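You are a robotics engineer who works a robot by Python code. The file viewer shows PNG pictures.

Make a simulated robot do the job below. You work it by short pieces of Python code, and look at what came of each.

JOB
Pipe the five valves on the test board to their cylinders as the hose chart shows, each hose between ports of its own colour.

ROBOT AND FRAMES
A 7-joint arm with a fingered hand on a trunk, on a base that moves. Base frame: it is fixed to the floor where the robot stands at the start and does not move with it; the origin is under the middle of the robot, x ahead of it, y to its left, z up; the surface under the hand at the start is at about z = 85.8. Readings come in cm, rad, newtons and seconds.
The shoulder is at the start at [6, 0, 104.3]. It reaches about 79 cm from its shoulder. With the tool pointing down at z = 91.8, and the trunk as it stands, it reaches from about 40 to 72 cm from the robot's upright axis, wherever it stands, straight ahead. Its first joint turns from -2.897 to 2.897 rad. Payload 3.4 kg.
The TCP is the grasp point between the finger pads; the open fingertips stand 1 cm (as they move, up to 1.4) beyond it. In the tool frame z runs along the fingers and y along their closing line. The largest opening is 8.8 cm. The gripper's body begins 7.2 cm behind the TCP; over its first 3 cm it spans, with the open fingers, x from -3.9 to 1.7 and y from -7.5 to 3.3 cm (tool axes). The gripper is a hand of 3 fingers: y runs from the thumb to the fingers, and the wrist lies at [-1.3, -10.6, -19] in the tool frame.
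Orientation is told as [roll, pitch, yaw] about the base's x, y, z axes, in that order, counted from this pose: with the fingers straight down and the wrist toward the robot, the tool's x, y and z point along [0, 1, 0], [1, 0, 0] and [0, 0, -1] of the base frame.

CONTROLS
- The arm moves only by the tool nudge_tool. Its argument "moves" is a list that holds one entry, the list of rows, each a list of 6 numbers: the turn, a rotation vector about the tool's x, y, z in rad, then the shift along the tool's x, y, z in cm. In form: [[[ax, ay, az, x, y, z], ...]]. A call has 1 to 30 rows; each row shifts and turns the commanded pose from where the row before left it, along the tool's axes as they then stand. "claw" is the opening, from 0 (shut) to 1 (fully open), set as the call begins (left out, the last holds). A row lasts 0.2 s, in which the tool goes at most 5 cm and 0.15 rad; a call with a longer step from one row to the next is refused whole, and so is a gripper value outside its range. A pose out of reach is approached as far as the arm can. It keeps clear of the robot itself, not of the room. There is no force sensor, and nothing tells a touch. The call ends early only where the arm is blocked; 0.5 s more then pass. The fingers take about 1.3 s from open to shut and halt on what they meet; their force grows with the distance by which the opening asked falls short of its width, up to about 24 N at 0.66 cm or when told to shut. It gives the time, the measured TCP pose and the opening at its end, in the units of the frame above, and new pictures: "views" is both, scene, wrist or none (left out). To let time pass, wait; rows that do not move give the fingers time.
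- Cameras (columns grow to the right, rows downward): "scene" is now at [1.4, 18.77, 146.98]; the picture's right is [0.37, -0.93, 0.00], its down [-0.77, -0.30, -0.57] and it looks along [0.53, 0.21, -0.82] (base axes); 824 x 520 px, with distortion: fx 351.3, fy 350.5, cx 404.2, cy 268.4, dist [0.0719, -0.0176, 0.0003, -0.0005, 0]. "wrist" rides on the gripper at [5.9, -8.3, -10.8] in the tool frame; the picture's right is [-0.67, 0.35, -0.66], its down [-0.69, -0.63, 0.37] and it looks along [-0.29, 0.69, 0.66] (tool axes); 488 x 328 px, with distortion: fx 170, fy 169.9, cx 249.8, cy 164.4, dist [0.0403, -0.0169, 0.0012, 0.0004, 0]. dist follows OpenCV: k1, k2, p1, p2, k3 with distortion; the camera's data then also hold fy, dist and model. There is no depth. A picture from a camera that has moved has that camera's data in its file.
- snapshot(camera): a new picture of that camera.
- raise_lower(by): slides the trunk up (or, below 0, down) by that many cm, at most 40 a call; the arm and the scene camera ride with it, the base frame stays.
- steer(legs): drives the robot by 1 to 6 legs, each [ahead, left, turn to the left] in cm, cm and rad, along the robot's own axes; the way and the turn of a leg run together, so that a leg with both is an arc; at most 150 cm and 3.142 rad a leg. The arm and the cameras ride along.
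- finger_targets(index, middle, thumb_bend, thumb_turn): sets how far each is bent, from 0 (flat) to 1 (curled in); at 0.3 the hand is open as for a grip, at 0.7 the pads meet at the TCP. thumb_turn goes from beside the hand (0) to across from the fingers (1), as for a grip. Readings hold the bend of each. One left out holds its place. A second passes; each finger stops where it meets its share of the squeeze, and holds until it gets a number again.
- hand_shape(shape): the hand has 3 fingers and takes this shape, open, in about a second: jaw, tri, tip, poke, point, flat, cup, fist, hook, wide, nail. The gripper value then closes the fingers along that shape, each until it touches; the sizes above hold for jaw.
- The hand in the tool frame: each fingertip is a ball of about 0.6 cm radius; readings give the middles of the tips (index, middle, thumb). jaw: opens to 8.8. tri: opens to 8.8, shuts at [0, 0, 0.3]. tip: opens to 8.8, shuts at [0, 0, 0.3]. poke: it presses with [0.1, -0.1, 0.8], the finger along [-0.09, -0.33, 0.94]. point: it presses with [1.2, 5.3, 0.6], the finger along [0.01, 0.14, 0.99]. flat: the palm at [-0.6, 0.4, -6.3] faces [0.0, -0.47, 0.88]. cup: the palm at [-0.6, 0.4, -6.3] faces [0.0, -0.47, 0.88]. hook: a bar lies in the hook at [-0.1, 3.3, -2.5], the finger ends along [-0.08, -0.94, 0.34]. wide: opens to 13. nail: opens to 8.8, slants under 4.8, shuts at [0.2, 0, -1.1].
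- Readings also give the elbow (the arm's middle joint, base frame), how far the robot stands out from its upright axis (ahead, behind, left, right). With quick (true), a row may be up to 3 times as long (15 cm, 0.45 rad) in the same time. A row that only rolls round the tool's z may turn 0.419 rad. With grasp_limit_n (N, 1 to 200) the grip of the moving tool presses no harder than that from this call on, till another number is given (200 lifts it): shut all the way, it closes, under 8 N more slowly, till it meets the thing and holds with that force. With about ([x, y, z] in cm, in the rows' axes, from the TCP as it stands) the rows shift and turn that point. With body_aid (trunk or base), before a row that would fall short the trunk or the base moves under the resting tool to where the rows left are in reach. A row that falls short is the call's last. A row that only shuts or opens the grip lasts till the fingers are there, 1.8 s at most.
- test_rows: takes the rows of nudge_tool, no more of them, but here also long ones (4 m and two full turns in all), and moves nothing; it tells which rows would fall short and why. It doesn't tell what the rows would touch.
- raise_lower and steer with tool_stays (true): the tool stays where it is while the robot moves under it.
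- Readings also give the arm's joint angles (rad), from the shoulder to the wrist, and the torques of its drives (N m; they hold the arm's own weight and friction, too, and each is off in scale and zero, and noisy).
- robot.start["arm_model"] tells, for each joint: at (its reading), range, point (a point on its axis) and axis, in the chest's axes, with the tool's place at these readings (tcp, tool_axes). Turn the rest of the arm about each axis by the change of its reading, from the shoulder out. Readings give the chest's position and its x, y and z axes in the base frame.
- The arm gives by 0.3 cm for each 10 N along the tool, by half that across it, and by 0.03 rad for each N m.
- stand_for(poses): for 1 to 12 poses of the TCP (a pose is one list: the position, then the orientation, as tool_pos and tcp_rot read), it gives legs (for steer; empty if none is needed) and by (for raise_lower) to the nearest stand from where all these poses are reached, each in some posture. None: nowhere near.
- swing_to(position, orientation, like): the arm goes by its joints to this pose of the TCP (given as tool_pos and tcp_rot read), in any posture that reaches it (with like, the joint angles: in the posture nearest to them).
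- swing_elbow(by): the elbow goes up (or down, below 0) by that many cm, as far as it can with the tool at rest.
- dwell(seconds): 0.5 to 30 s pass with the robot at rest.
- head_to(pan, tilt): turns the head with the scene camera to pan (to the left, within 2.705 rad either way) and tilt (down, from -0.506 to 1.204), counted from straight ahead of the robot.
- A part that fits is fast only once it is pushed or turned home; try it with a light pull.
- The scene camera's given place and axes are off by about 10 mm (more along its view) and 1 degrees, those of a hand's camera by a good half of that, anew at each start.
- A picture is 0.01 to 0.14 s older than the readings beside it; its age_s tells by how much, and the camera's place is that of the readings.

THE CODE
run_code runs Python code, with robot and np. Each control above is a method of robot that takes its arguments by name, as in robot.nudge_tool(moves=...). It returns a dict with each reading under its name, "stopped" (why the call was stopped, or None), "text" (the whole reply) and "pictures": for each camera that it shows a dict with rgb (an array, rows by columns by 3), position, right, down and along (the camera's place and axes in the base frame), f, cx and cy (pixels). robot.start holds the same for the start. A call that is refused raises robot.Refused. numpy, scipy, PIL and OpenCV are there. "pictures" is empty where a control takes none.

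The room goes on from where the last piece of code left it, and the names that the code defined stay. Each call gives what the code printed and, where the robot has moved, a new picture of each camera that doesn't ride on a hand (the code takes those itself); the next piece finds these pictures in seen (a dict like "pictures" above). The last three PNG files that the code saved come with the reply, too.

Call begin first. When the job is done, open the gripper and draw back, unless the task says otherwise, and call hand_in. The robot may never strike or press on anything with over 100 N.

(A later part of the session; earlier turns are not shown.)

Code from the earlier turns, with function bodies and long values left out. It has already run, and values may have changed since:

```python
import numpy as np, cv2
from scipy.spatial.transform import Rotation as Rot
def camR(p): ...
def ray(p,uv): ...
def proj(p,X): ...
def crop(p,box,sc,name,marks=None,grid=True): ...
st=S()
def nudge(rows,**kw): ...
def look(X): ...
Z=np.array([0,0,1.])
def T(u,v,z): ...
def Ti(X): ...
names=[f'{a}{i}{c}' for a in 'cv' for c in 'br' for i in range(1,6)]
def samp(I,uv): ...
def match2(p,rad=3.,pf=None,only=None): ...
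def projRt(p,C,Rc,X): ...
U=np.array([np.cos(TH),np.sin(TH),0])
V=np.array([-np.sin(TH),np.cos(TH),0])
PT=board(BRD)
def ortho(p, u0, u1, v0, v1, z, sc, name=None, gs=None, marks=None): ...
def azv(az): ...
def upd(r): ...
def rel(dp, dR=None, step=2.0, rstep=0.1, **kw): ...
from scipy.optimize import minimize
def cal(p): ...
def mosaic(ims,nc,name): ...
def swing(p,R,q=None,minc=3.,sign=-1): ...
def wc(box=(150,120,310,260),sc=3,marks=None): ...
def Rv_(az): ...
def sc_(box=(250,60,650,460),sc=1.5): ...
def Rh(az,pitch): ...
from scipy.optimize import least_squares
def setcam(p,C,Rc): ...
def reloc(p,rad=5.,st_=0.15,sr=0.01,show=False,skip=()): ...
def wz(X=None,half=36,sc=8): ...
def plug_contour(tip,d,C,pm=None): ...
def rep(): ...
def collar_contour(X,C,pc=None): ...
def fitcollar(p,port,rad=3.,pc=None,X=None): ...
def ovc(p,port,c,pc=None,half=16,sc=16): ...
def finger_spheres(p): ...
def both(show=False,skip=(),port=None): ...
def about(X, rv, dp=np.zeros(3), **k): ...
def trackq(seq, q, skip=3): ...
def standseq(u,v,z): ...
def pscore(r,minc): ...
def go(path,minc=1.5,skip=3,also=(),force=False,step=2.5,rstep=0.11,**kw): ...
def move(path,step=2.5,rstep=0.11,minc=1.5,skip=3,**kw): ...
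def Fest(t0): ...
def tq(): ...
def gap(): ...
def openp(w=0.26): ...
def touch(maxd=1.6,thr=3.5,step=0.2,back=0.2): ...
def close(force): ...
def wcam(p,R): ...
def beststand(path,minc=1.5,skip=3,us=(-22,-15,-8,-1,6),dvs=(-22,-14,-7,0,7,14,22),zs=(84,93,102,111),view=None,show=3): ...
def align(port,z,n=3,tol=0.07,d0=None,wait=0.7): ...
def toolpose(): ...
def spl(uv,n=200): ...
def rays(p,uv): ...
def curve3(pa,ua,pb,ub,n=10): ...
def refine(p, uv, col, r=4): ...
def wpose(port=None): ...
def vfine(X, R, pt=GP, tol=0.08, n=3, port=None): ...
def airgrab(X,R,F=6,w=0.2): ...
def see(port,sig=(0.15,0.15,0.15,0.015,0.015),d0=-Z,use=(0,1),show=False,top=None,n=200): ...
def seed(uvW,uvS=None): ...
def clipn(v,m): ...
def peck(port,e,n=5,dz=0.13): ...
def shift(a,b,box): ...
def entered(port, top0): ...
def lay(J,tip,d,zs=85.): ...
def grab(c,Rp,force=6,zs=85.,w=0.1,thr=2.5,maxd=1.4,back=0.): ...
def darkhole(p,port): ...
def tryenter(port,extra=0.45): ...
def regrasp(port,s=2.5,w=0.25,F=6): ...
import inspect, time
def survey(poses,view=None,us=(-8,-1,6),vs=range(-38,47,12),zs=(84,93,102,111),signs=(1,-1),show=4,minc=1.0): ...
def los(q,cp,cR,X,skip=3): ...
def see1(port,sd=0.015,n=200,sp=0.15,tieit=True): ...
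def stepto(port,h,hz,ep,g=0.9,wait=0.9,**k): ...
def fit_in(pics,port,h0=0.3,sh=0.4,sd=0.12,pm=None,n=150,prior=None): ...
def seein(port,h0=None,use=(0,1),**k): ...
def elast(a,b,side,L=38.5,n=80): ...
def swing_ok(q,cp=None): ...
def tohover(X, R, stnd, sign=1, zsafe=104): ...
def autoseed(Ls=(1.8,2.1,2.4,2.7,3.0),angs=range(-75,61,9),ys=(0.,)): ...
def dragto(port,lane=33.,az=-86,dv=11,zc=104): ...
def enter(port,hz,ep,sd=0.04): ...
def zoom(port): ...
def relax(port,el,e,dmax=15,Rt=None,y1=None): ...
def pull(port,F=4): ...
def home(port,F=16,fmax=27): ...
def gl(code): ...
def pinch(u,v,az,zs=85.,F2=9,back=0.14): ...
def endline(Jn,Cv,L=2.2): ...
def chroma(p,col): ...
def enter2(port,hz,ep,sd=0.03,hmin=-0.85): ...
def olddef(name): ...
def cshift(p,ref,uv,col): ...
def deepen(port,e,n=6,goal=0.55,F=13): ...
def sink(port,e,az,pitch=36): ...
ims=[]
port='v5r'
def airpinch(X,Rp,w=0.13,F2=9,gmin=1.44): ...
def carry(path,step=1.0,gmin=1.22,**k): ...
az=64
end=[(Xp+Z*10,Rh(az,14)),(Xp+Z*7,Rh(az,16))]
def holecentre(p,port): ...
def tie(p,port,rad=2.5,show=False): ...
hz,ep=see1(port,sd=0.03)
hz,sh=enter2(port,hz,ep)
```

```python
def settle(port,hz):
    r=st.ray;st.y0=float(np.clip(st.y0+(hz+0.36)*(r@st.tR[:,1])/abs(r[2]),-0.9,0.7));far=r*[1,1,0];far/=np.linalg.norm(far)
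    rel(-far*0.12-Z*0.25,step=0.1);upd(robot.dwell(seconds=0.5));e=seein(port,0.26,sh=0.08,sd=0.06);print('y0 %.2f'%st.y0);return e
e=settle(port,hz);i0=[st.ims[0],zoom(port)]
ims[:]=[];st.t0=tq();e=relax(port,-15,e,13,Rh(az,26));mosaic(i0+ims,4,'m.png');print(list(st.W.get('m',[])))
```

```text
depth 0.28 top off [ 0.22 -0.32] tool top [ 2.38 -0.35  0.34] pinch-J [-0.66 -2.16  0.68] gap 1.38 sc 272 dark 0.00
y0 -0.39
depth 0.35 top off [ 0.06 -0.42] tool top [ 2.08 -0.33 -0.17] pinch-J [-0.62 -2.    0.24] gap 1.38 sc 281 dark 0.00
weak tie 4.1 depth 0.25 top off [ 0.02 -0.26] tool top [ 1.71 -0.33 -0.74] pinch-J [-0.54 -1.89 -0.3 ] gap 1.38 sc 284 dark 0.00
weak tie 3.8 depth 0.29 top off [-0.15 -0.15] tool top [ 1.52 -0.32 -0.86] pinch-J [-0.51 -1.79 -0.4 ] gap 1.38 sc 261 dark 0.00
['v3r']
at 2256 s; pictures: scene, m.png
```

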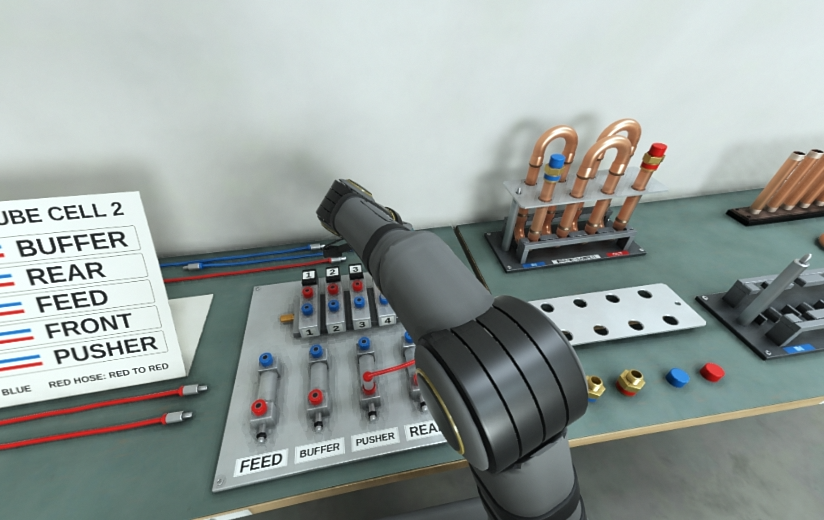

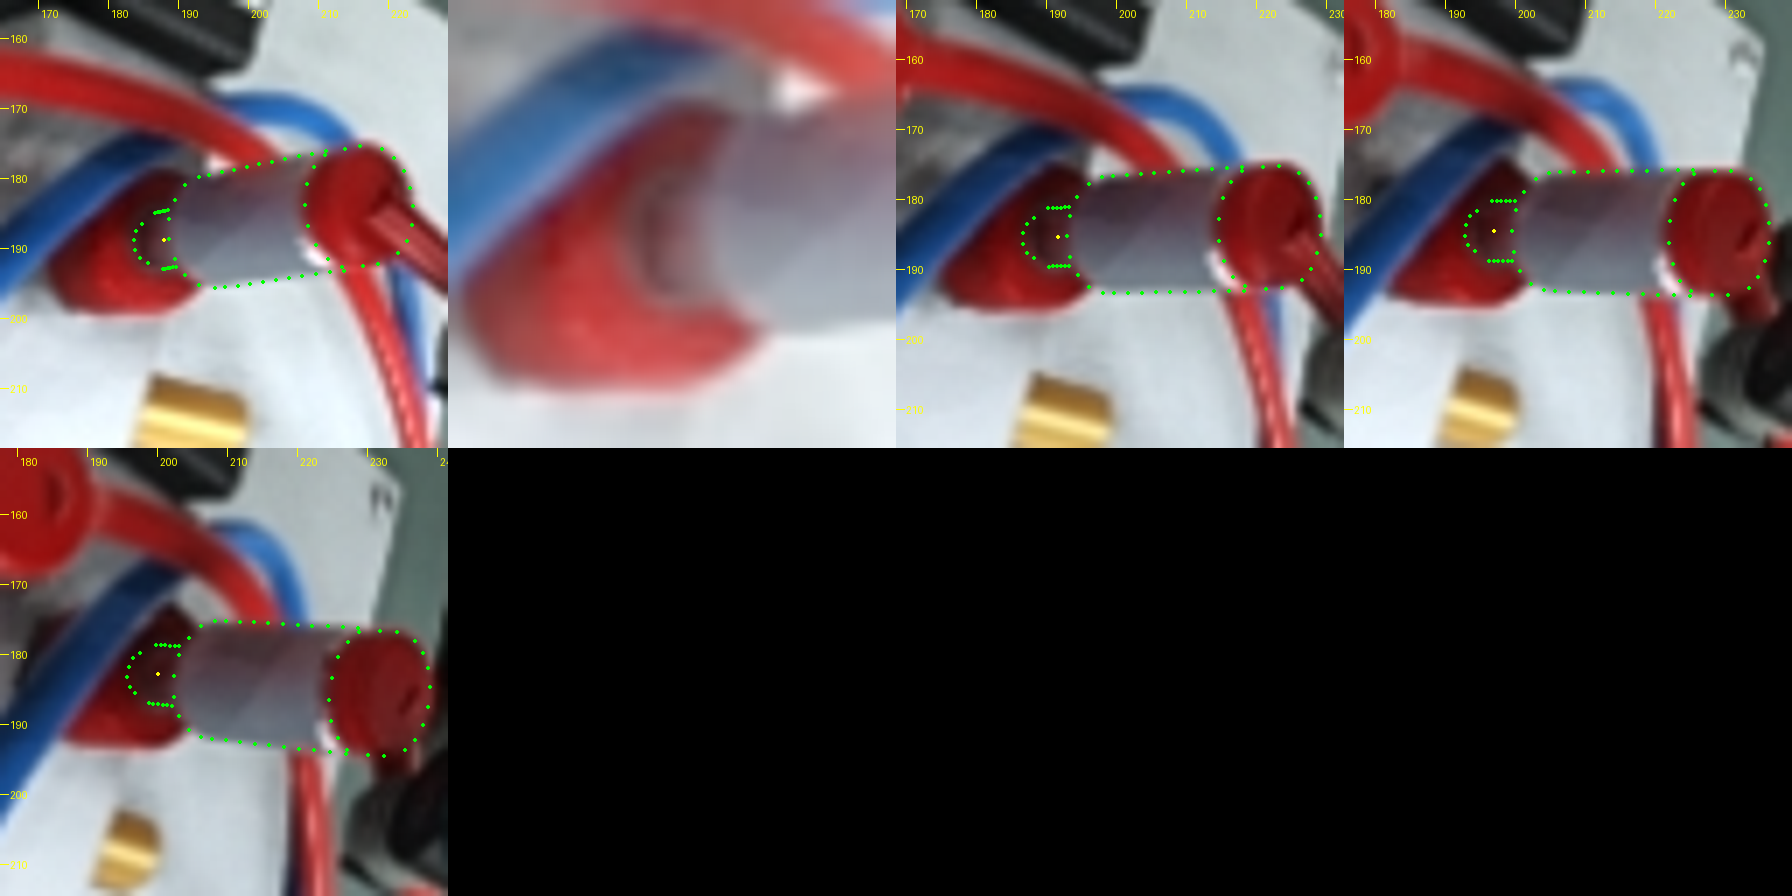

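```python
st.notie=True
ims[:]=[];e=relax(port,-48,e,13,Rh(68,34));print(Ti(Fest(st.t0)).round(1),list(st.W.get('m',[])));mosaic(ims,4,'m.png')
```

```text
depth 0.39 top off [ 0.02 -0.07] tool top [ 1.13 -0.24 -1.32] pinch-J [-0.5  -1.67 -0.92] gap 1.38 sc 247 dark 0.00
depth 0.43 top off [-0.04  0.13] tool top [ 0.85 -0.19 -1.51] pinch-J [-0.46 -1.59 -1.1 ] gap -0.05 sc 232 dark 0.00
depth 0.38 top off [0.11 0.48] tool top [ 0.78 -0.24 -1.31] pinch-J [-0.34 -1.54 -0.85] gap -0.21 sc 225 dark 0.00
depth 0.35 top off [0.32 0.16] tool top [ 0.39 -0.05 -1.64] pinch-J [-0.49 -1.34 -1.36] gap -0.63 sc 201 dark 0.00
depth 0.59 top off [-0.19  0.17] tool top [ 0.34 -0.22 -1.55] pinch-J [-0.28 -1.32 -1.32] gap -0.70 sc 168 dark 0.00
STOP
[ 2.1  0.1 -2.1] ['v3b', 'v5b', 'v3r']
at 2261 s; pictures: scene, m.png
```

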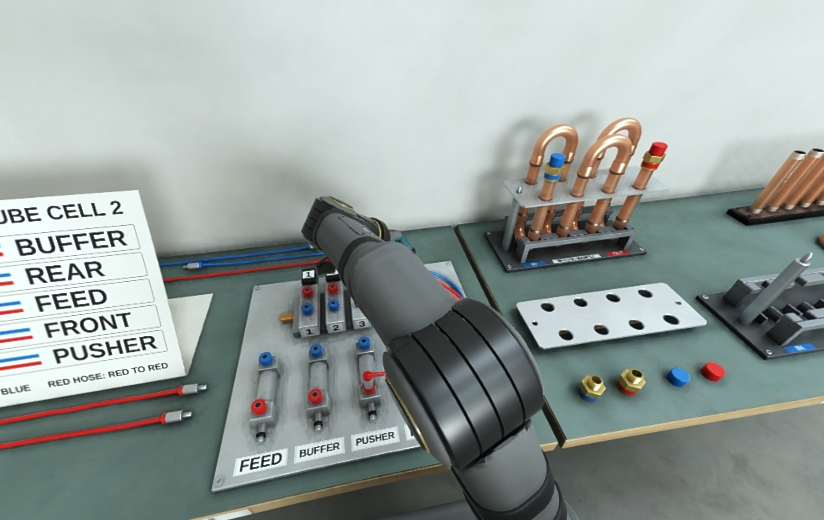

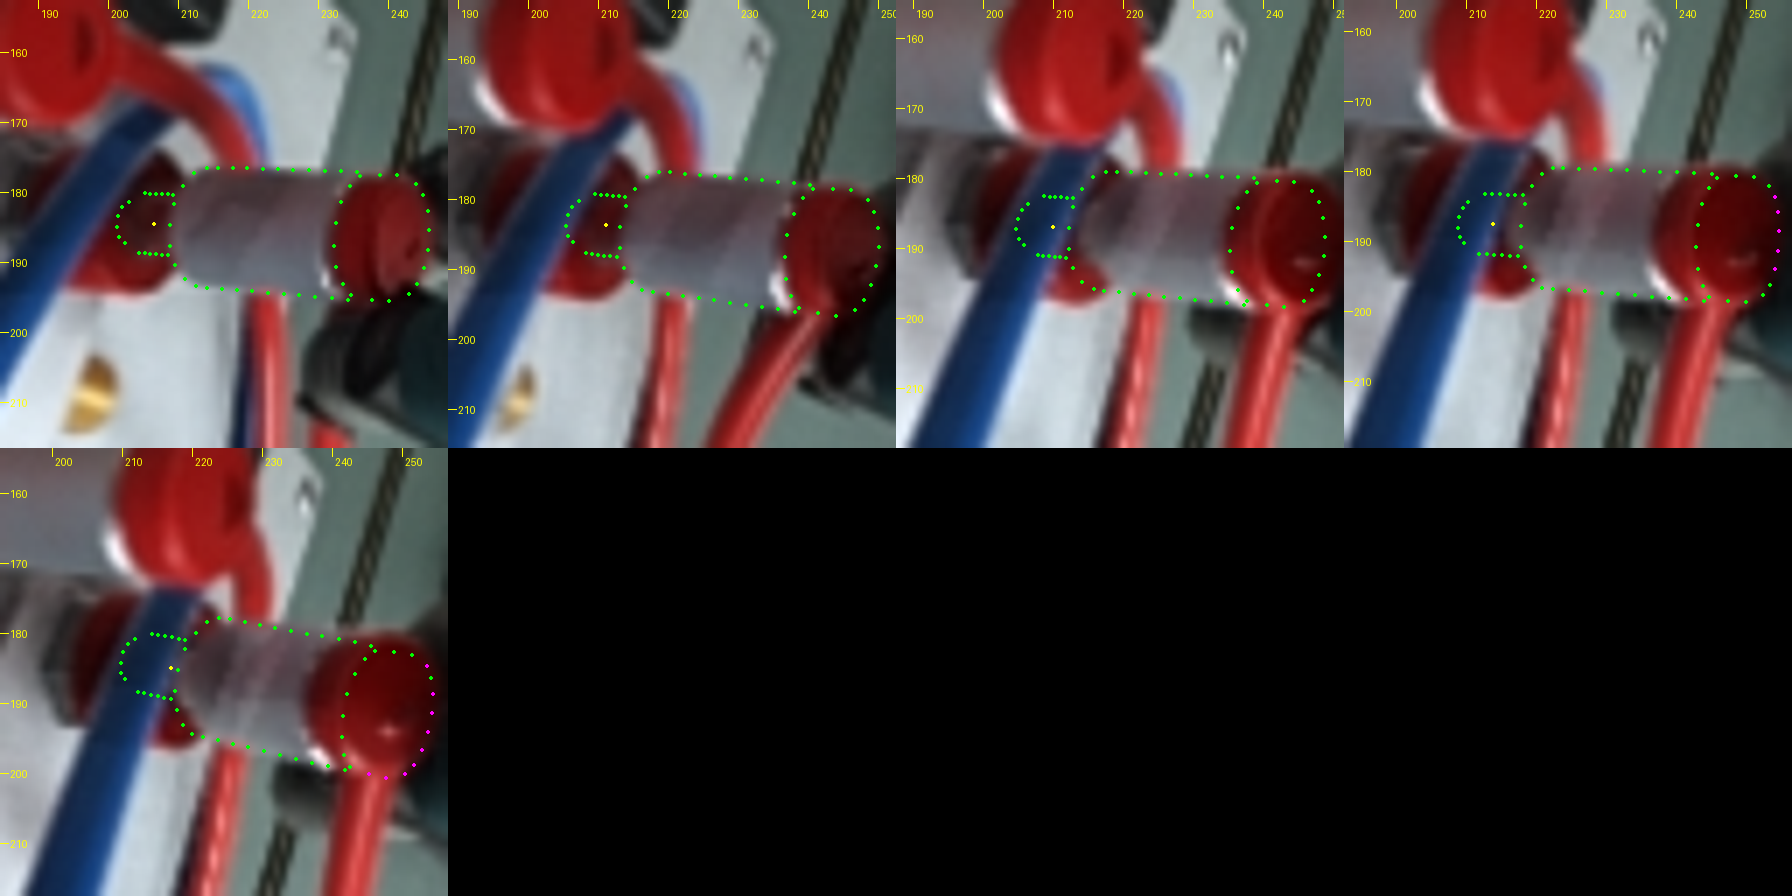

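```python
print(st.r['fingertips']);ims=[wc((180,150,290,240),5)]
rel(-azv(68)*0.9,step=0.2);ims.append(wc((180,150,290,240),5))
nudge([[0]*6]*3,claw=0.27,grasp_limit_n=200);upd(robot.dwell(seconds=0.8));print(st.r['fingertips']);ims.append(wc((180,150,290,240),5))
st.held=False;e=seein(port,0.3,sh=0.15,sd=0.25,n=600);ims+=st.ims;print(Ti(st.d).round(2));mosaic(ims,4,'m.png')
```

```text
[[0.3, -0.52, 0.01], [-0.76, -0.22, -4.82], [-0.49, 0.18, 0.22]]
[[0.04, 1.81, 0.4], [-0.78, -0.35, -3.99], [0.04, -1.91, 0.3]]
depth 0.20 top off [-1.58 -0.15] tool top [ 0.63 -1.17 -1.5 ] pinch-J [ 0.53 -1.83 -1.15] gap 3.72 sc 165 dark 0.00
[ 0.43  0.04 -0.9 ]
at 2266 s; pictures: scene, m.png
```

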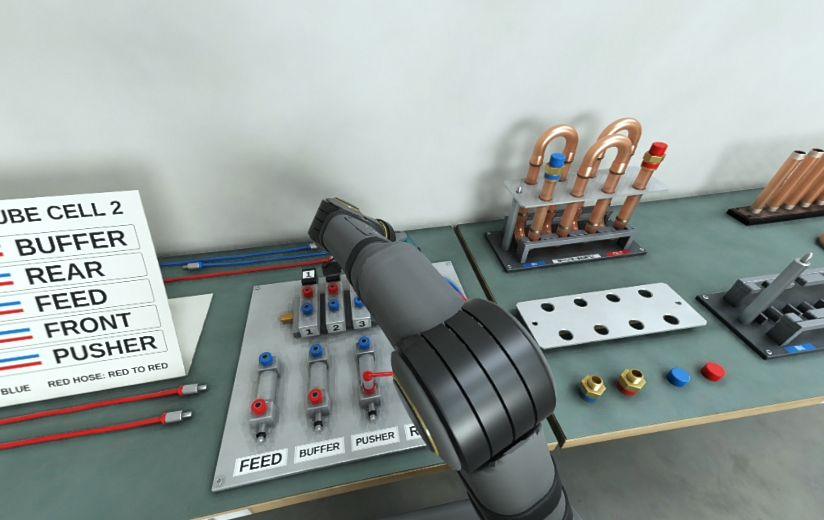

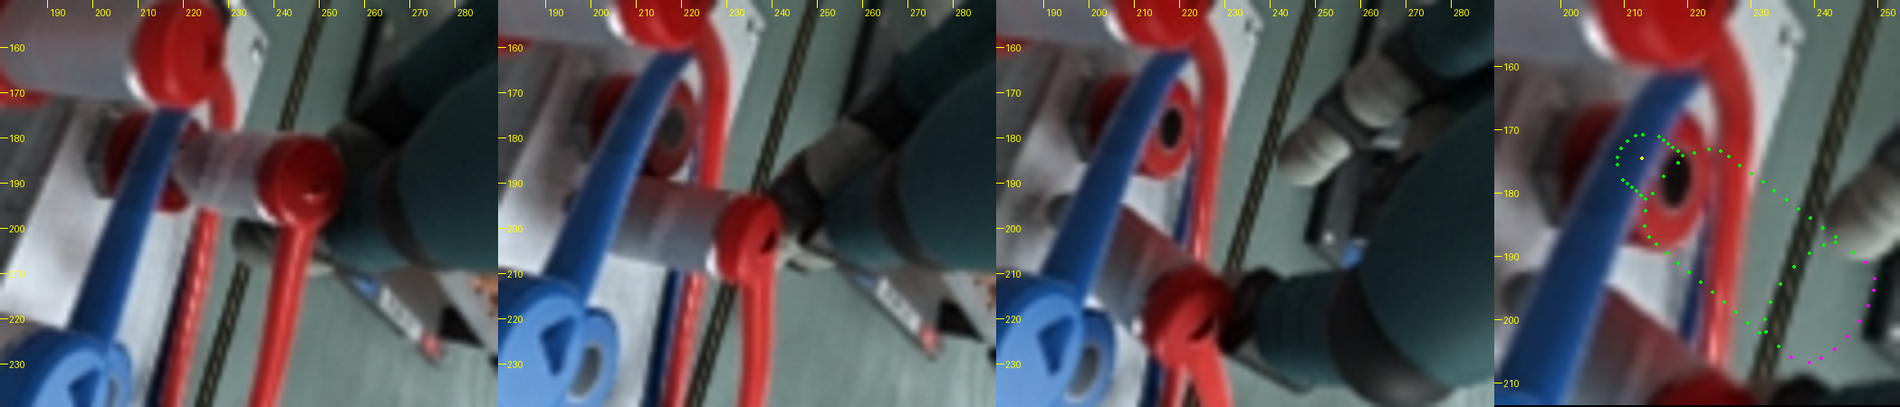

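```python
wpose();print(st.W.get('m'),st.W.get('dx'))
def showports(p,box=(0,0,488,328),sc=3):
    return crop(p,box,sc,None,proj(p,np.array([PT[k] for k in PT if (PT[k]-p['position'])@p['along']>2])))
mosaic([showports(st.wp,(60,40,300,300),3.9),showports(st.W,(60,40,300,300),3.9)],2,'m.png')
```

```text
{'v5b': array([192.327, 225.606]), 'v3r': array([101.999,  73.247])} [-0.238  0.256  0.519 -0.014  0.005  0.006]
at 2266 s; pictures: m.png
```

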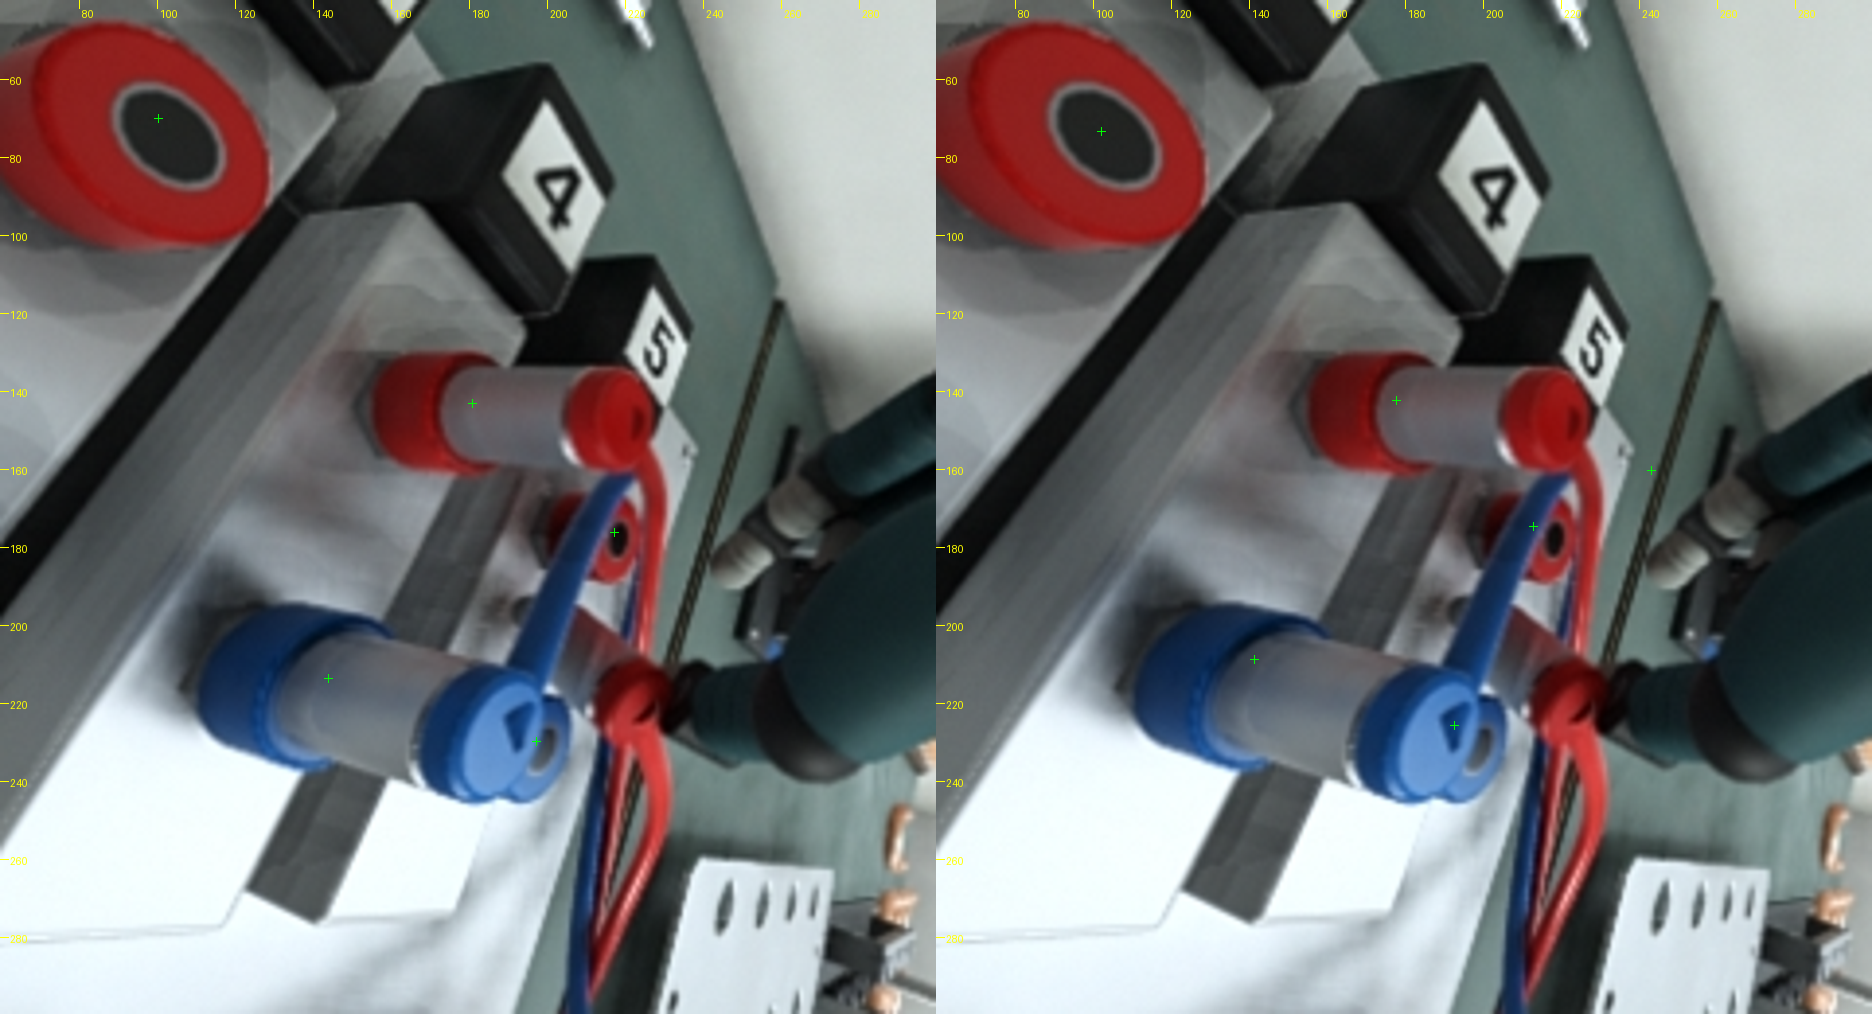

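```python
SEATED={'v4b','c5b','v4r','c5r','c3r'}
def hidden(p,k,rad=1.35):
    # is the port's hole behind a seated plug, seen from this camera?
    C_=np.array(p['position']);d=PT[k]-C_;L=np.linalg.norm(d);d/=L
    for s in SEATED:
        if s==k: return True
        for h in (0.8,1.8,2.8):
            w=PT[s]+Z*h-C_;t=w@d
            if 0<t<L and np.linalg.norm(w-t*d)<rad*(0.55+0.45*t/L): return True
    return False
def reloc(p,rad=5.,st_=0.15,sr=0.01,show=False,skip=()):
    q=p;C0=np.array(p['position']);Rc=camR(p);wrist=p['rgb'].shape[1]<600;only=[k for k in names if k not in skip and not hidden(p,k)]
    for it,rd in enumerate((rad,1.5)):
        m=match2(q,rd,only=only) if only else {};w={k:0.3 for k in m};X={k:PT[k] for k in m}
        if wrist and len(m)<5:
            for k in names:
                if k in m or k in skip: continue
                c=(PT[k]-q['position'])@camR(q)
                if c[2]<5 or np.linalg.norm(c)>24: continue
                u_=proj(q,PT[k])
                if not(25<u_[0]<463 and 25<u_[1]<303): continue
                sh,sc=fitcollar(q,k,min(rd,3.5),X=PT[k]+Z*0.04)
                if sc>5.8 and np.abs(sh).max()<min(rd,3.5): m[k]=u_+sh;w[k]=0.7;X[k]=PT[k]
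        if not m: 
            if show: print('no ports')
            return q
        for rep in range(4):
            ks=list(m);Xs=np.array([X[k] for k in ks]);uv=np.array([m[k] for k in ks]);ws=np.array([w[k] for k in ks])[:,None]
            def f(x): return np.r_[((np.atleast_2d(projRt(p,C0+x[:3],Rot.from_rotvec(x[3:]).as_matrix()@Rc,Xs))-uv)/ws).ravel(),x[:3]/st_,x[3:]/sr]
            r=least_squares(f,np.zeros(6),loss='soft_l1');x=r.x;res=np.linalg.norm(r.fun[:-6].reshape(-1,2),axis=1)
            if len(ks)>2 and res.max()>3.5: del m[ks[res.argmax()]]
            else: break
        if wrist and len(m)<4 and (np.linalg.norm(x[:3])>0.4 or np.linalg.norm(x[3:])>0.035):
            if show: print('reloc rejected',list(m),x.round(3))
            return p
        q=setcam(p,C0+x[:3],Rot.from_rotvec(x[3:]).as_matrix()@Rc)
    q['m']=m;q['dx']=x
    if show: print('reloc',list(m),'dt',x[:3].round(2),'dr',x[3:].round(3),'res',(res*ws[:,0]).round(1))
    return q
t=time.time();Wt=reloc(st.wp,show=True);print(time.time()-t,proj(Wt,PT['v5r']))
rel(-azv(68)*0.6+Z*0.5,step=0.3);rel(Z*5.5,step=0.8)
move([(T(52,-34,100),Rv_(55))]);wpose();A=st.W
move([(T(55,-37,100),Rv_(55))]);wpose();B=st.W;print(list(A.get('m',[])),list(B.get('m',[])))
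mosaic([showports(A,(110,100,300,290),4.8),showports(B,(110,100,300,290),4.8)],2,'m.png')
```

```text
reloc ['v3r'] dt [ 0.02  0.13 -0.  ] dr [ 0.004 -0.001  0.002] res [0.]
0.10185885429382324 [217.972 177.737]
['c4b', 'v3b', 'v5b', 'v3r', 'v5r'] ['v5b', 'v5r', 'v4b']
at 2273 s; pictures: scene, m.png
```

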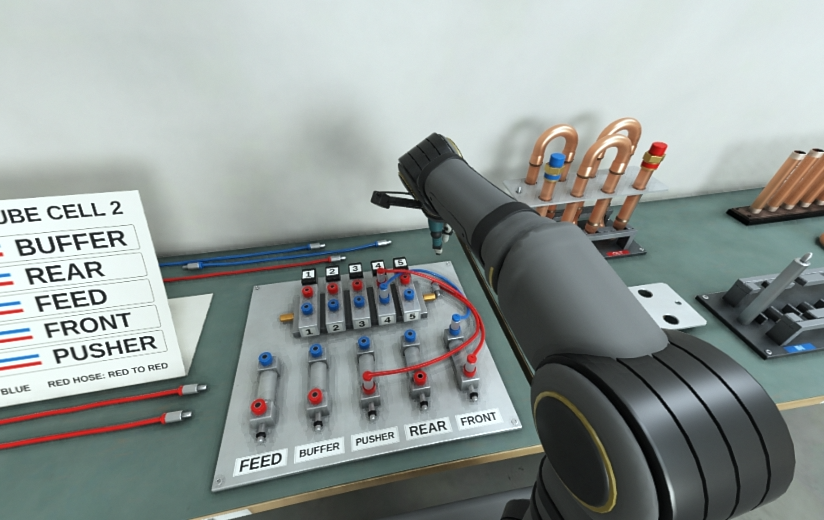

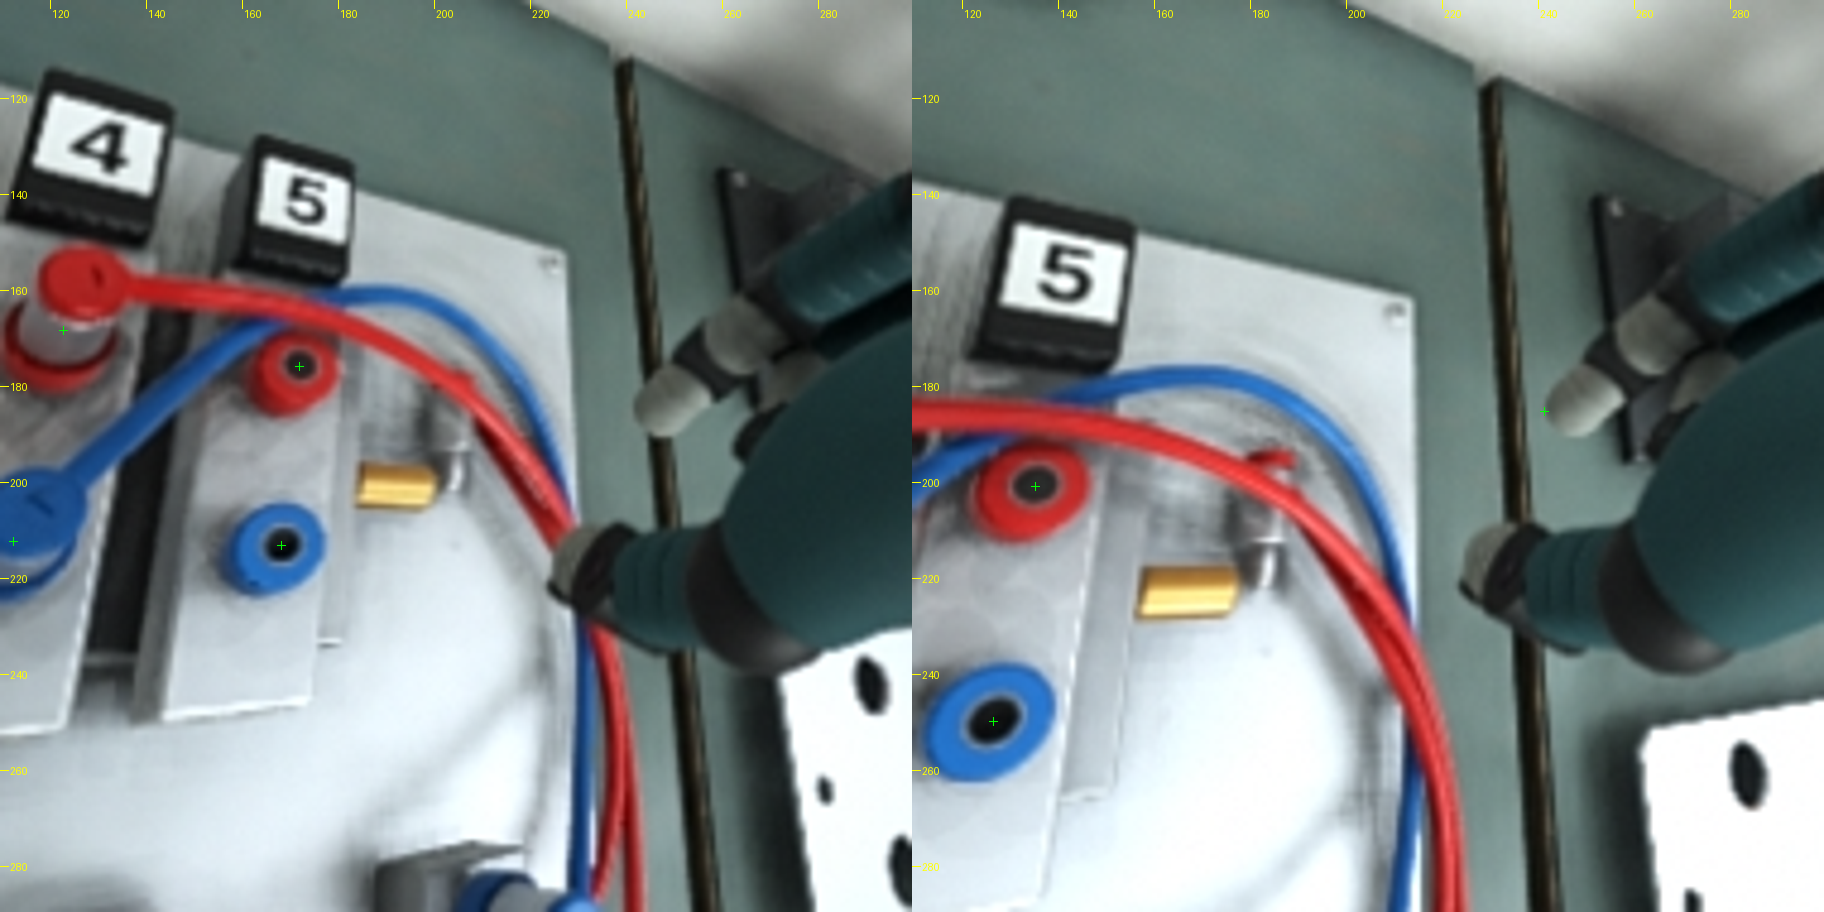

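```python
go([(T(53,-38,99),Rv_(100)),(T(55,-37,98),Rv_(150))]);wpose();Cc=st.W;print(list(Cc.get('m',[])))
mosaic([showports(Cc,(100,100,300,328),4.5),ortho(Cc,42,62,-47,-30,86.5,45,None)],2,'m.png')
p=cal(look(T(50,-38,87)));crop(p,(340,200,480,330),7,'s.png')
```

```text
['c2b', 'c3b', 'c4b', 'v2b', 'v3b', 'v5b', 'v2r', 'v3r', 'v5r']
at 2278 s; pictures: scene, m.png, s.png
```

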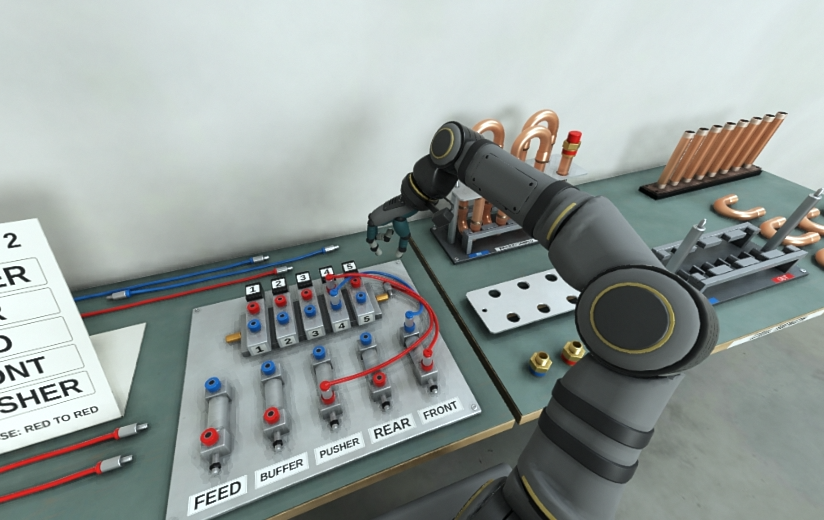

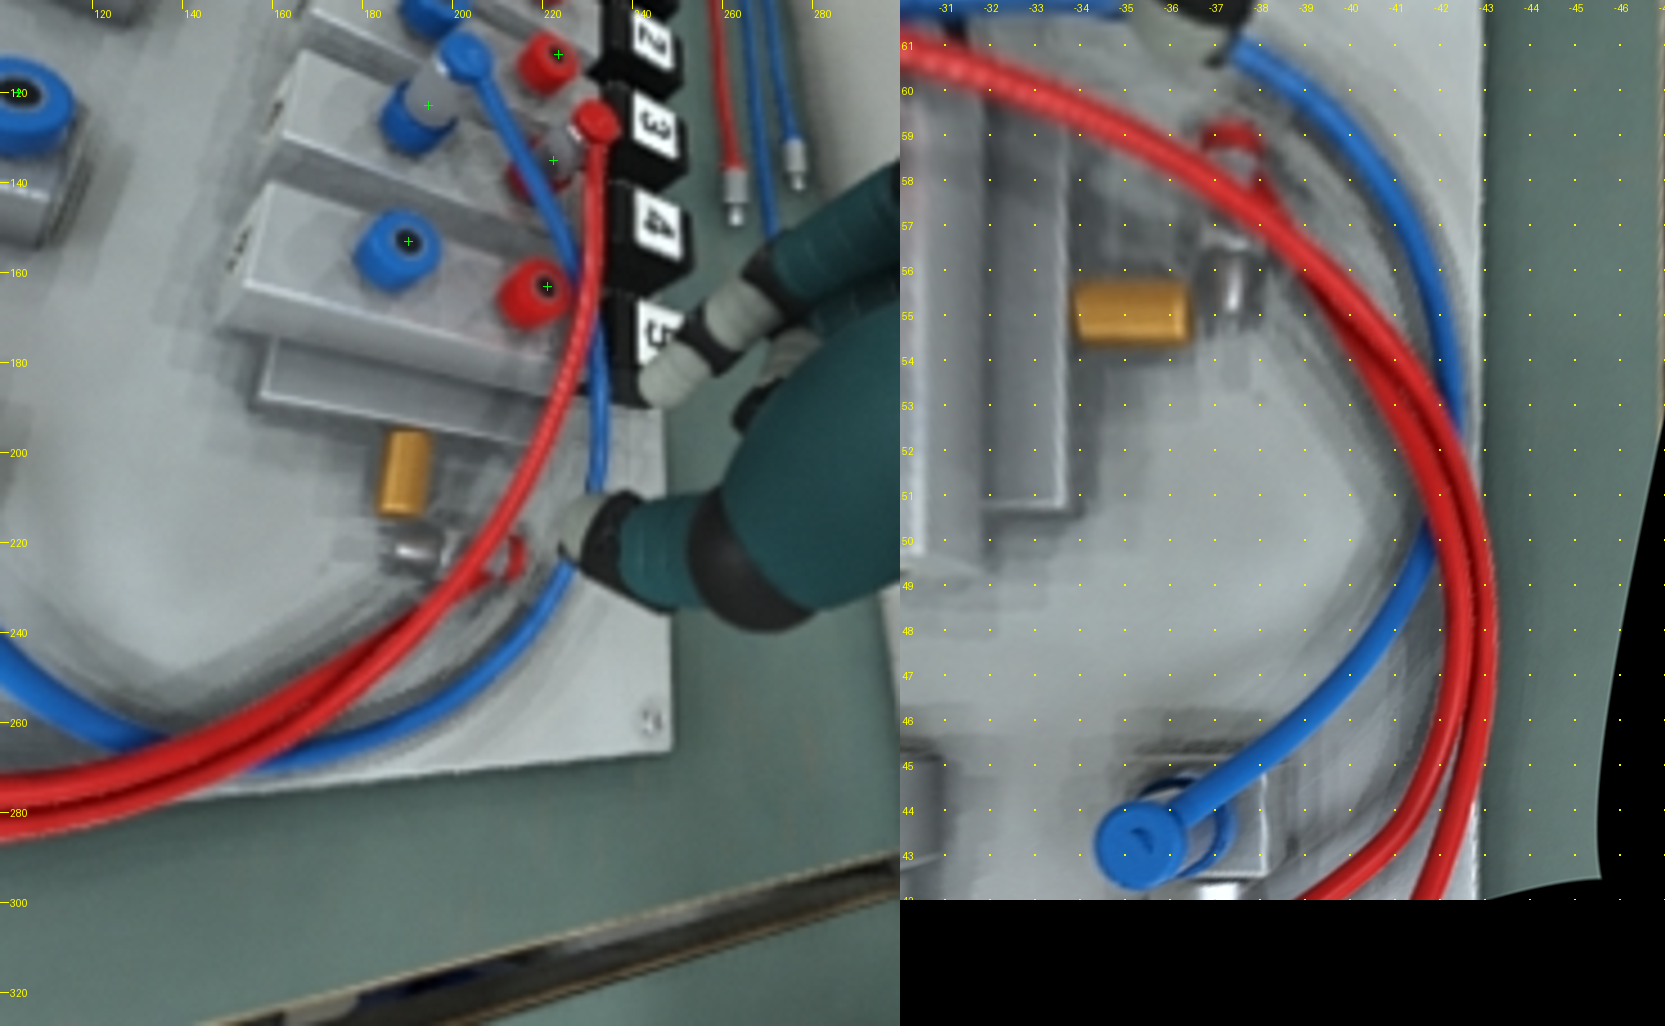

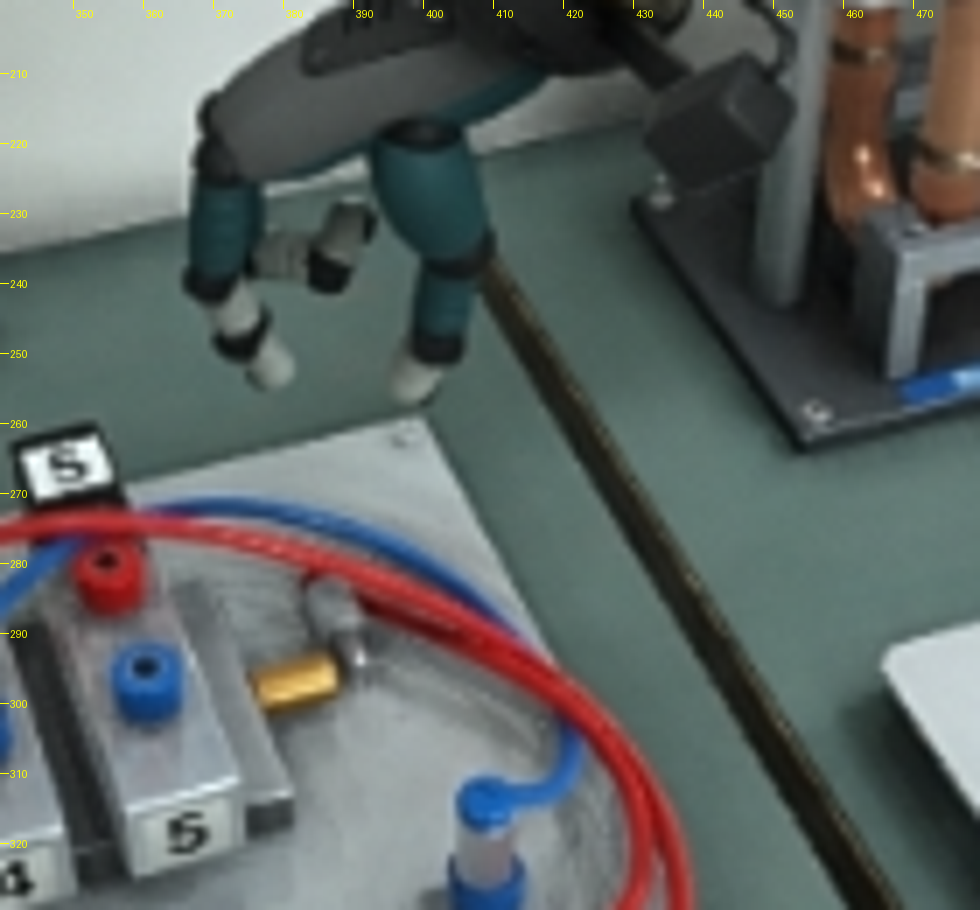

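```python
go([(T(41,-38,99),Rv_(110))]);wpose();A=st.W
move([(T(45,-39,99),Rv_(110))]);wpose();B=st.W;print(list(A.get('m',[])),list(B.get('m',[])))
mosaic([showports(A,(90,110,300,328),4.4),showports(B,(90,110,300,328),4.4)],2,'m.png')
```

```text
1.4 (6, -38.0, 84) 0.57 1.16 (np.float64(2.872333662313239), 'self') [-0.66 -0.64 -0.48  1.88 -0.19  1.2  -0.17] 
base [  5.685 -37.708  -0.006]
['c2b', 'c3b', 'c4b', 'c2r', 'c4r', 'v1b', 'v2b', 'v3b', 'v5b', 'v2r', 'v3r', 'v5r'] ['c2b', 'c3b', 'c4b', 'c4r', 'v1b', 'v2b', 'v3b', 'v5b', 'v2r', 'v3r', 'v5r']
at 2284 s; pictures: scene, m.png
```

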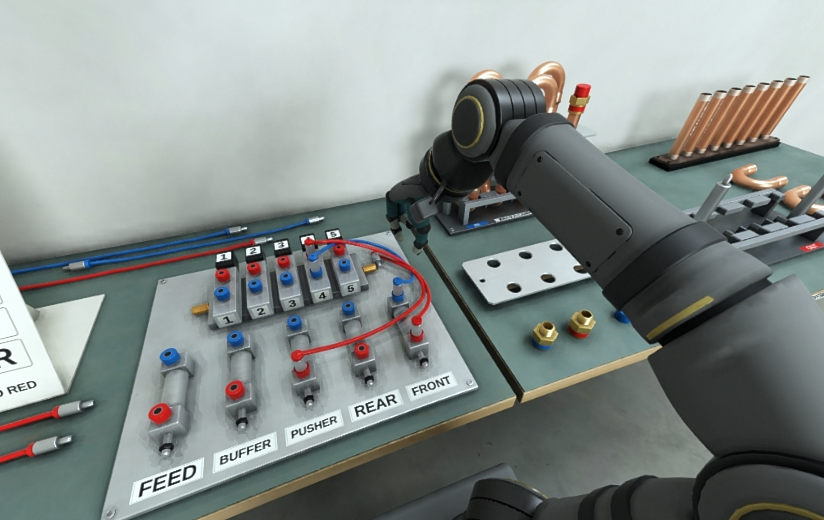

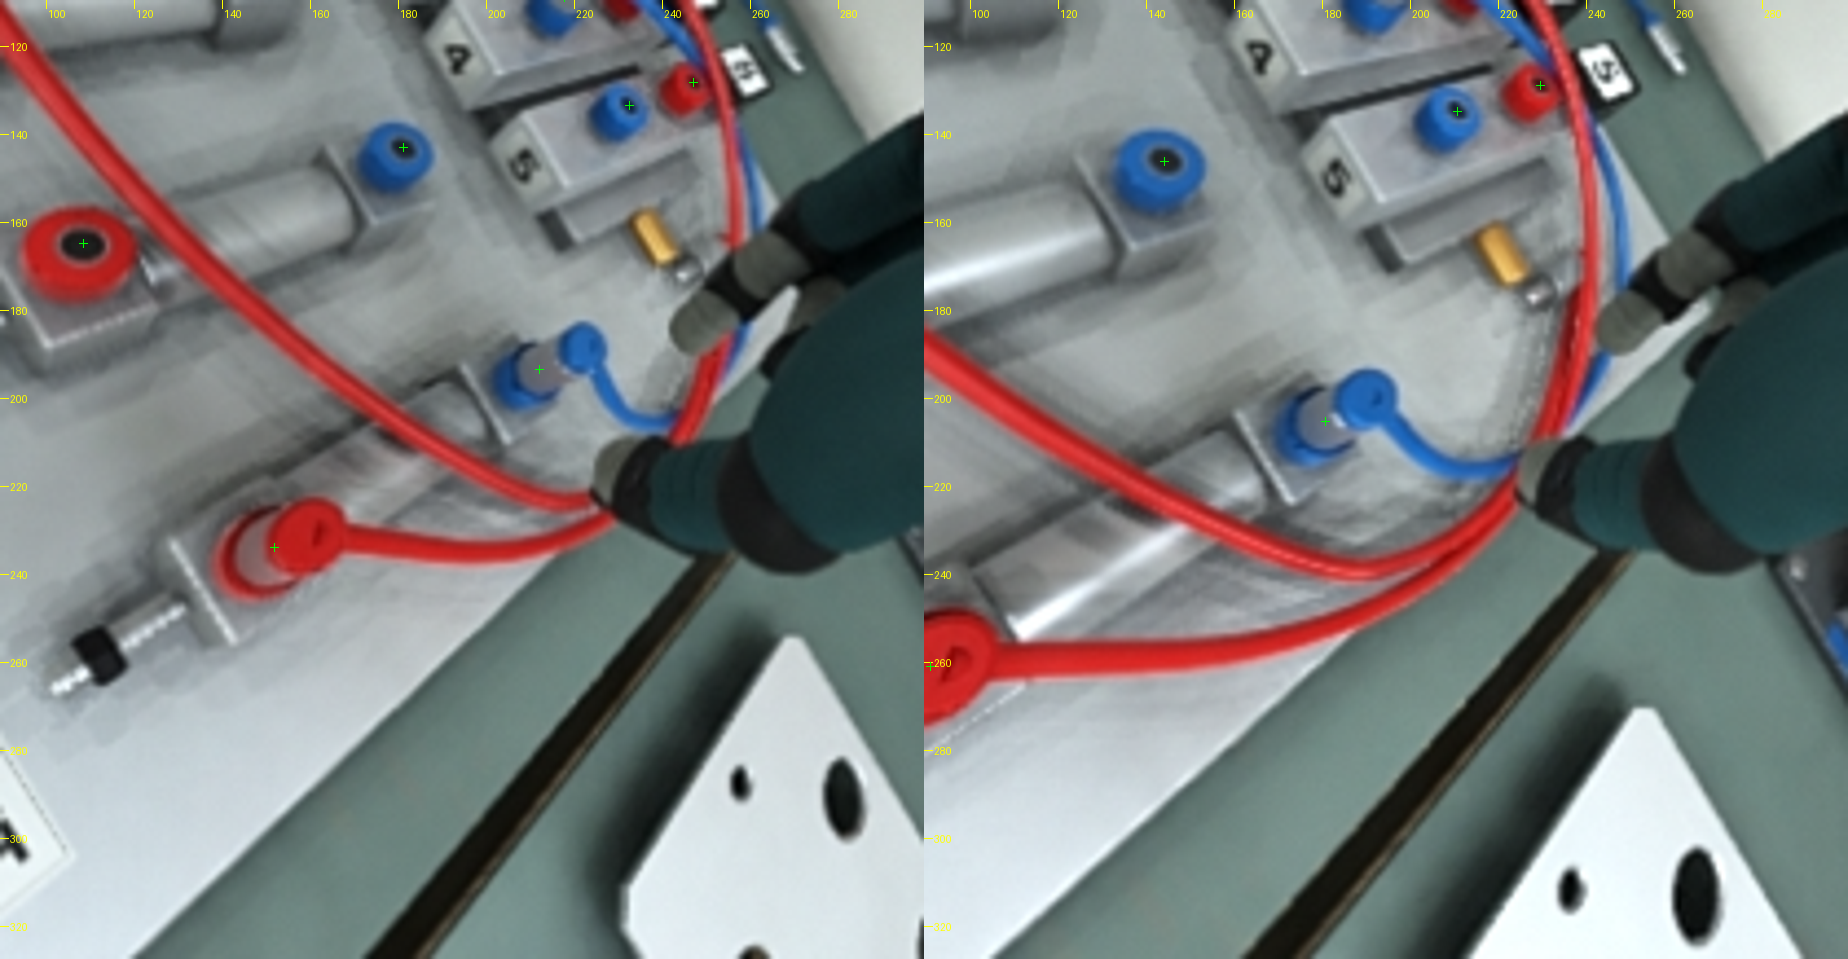

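```python
ua=refine(A,[(115,146),(130,163),(150,184),(170,201),(190,213.5),(205,220.5),(217,223)],'r');ub=refine(B,[(92,189),(110,202),(130,215),(150,226.5),(170,235.5),(187,239),(205,235)],'r')
Cv=curve3(B,ub[:-1],A,ua,8);print(np.c_[Ti(Cv[:,:3]),Cv[:,3]].round(2))
```

```text
[[ 38.36 -31.61  89.7    0.  ]
 [ 38.78 -32.79  89.52   0.01]
 [ 39.3  -33.97  89.18   0.  ]
 [ 39.9  -35.25  88.89   0.01]
 [ 40.65 -36.57  88.46   0.02]
 [ 41.43 -38.02  88.26   0.  ]
 [ 42.43 -39.54  87.91   0.01]
 [ 43.64 -41.02  87.83   0.  ]]
at 2284 s; pictures: none, as the robot has not moved
```

```python
X=T(38.8,-32.8,89.42);Rp=Rv_(110)
go([(T(39,-33,97),Rp)],also=[(X,Rp),(T(38,-27,103),Rp)],force=True,minc=-3,us=(-15,-8,-1),zs=(93,102))
if airpinch(X,Rp,gmin=1.36):
    carry([(T(38.8,-31.5,95),Rp),(T(39,-29.5,99),Rh(112,10))],step=0.6,minc=-3)
    look(T(46,-36,90));mosaic([sc_((320,190,500,340),5),wc((130,110,330,290),4)],2,'m.png')
```

```text
1.58 (-8, -30.0, 93) 0.48 0.57 (5.4, 'cyl', 3) [-0.9  -0.24 -0.8   1.75  0.    0.94 -0.3 ] 
base [ -7.466 -30.057   0.002]
[0.07 0.04 0.02] ['c2b', 'c3b', 'c4b', 'c4r', 'v3b']
gap 1.31 [[0.24, 0.36, 0.36], [-0.79, -0.2, -4.95], [0.09, -0.95, 0.38]]
at 2301 s; pictures: scene, m.png
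```

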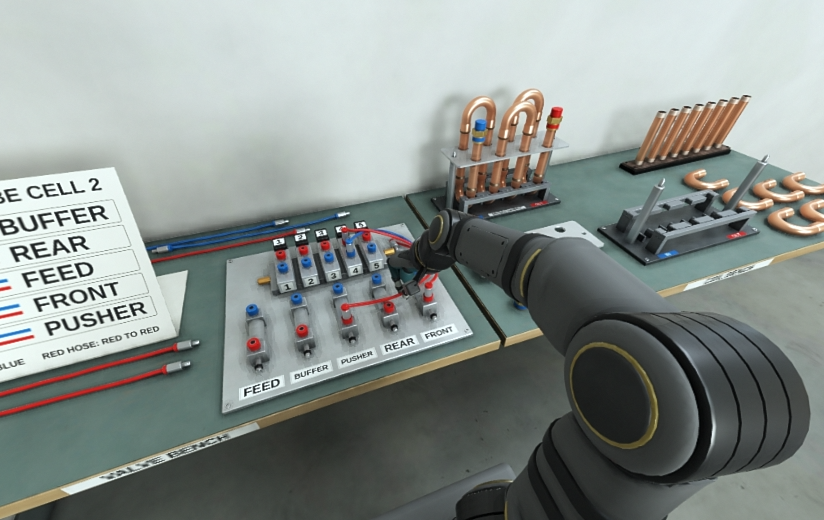

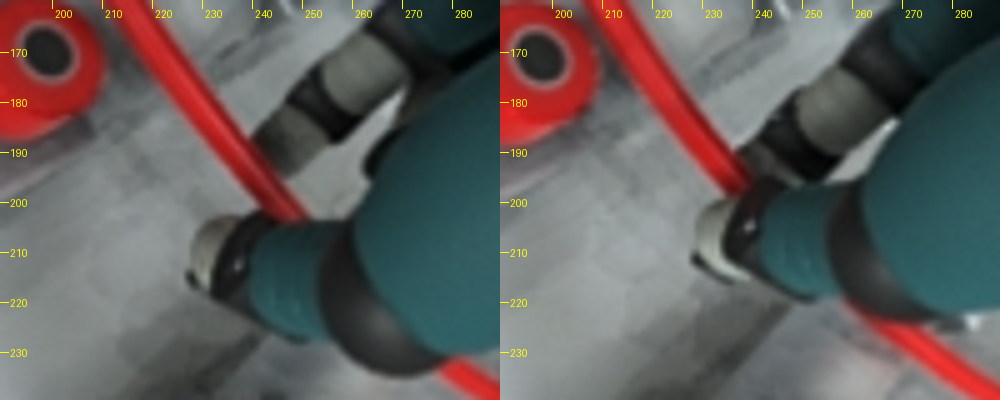

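```python
nudge([[0]*6]*2,claw=0.,grasp_limit_n=8)
carry([(T(38.8,-32.5,92),Rp),(T(38.8,-31.5,95),Rp),(T(39,-29.5,99),Rh(112,10))],step=0.6,minc=-3,gmin=1.0)
look(T(46,-36,90));mosaic([sc_((320,190,500,340),5),wc((130,110,330,290),4)],2,'m.png');print(st.r['fingertips'])
```

```text
1.12 1.12 1.12 
[[0.47, 0.29, 0.42], [-0.79, -0.2, -4.95], [0.24, -0.83, 0.44]]
at 2308 s; pictures: scene, m.png
```

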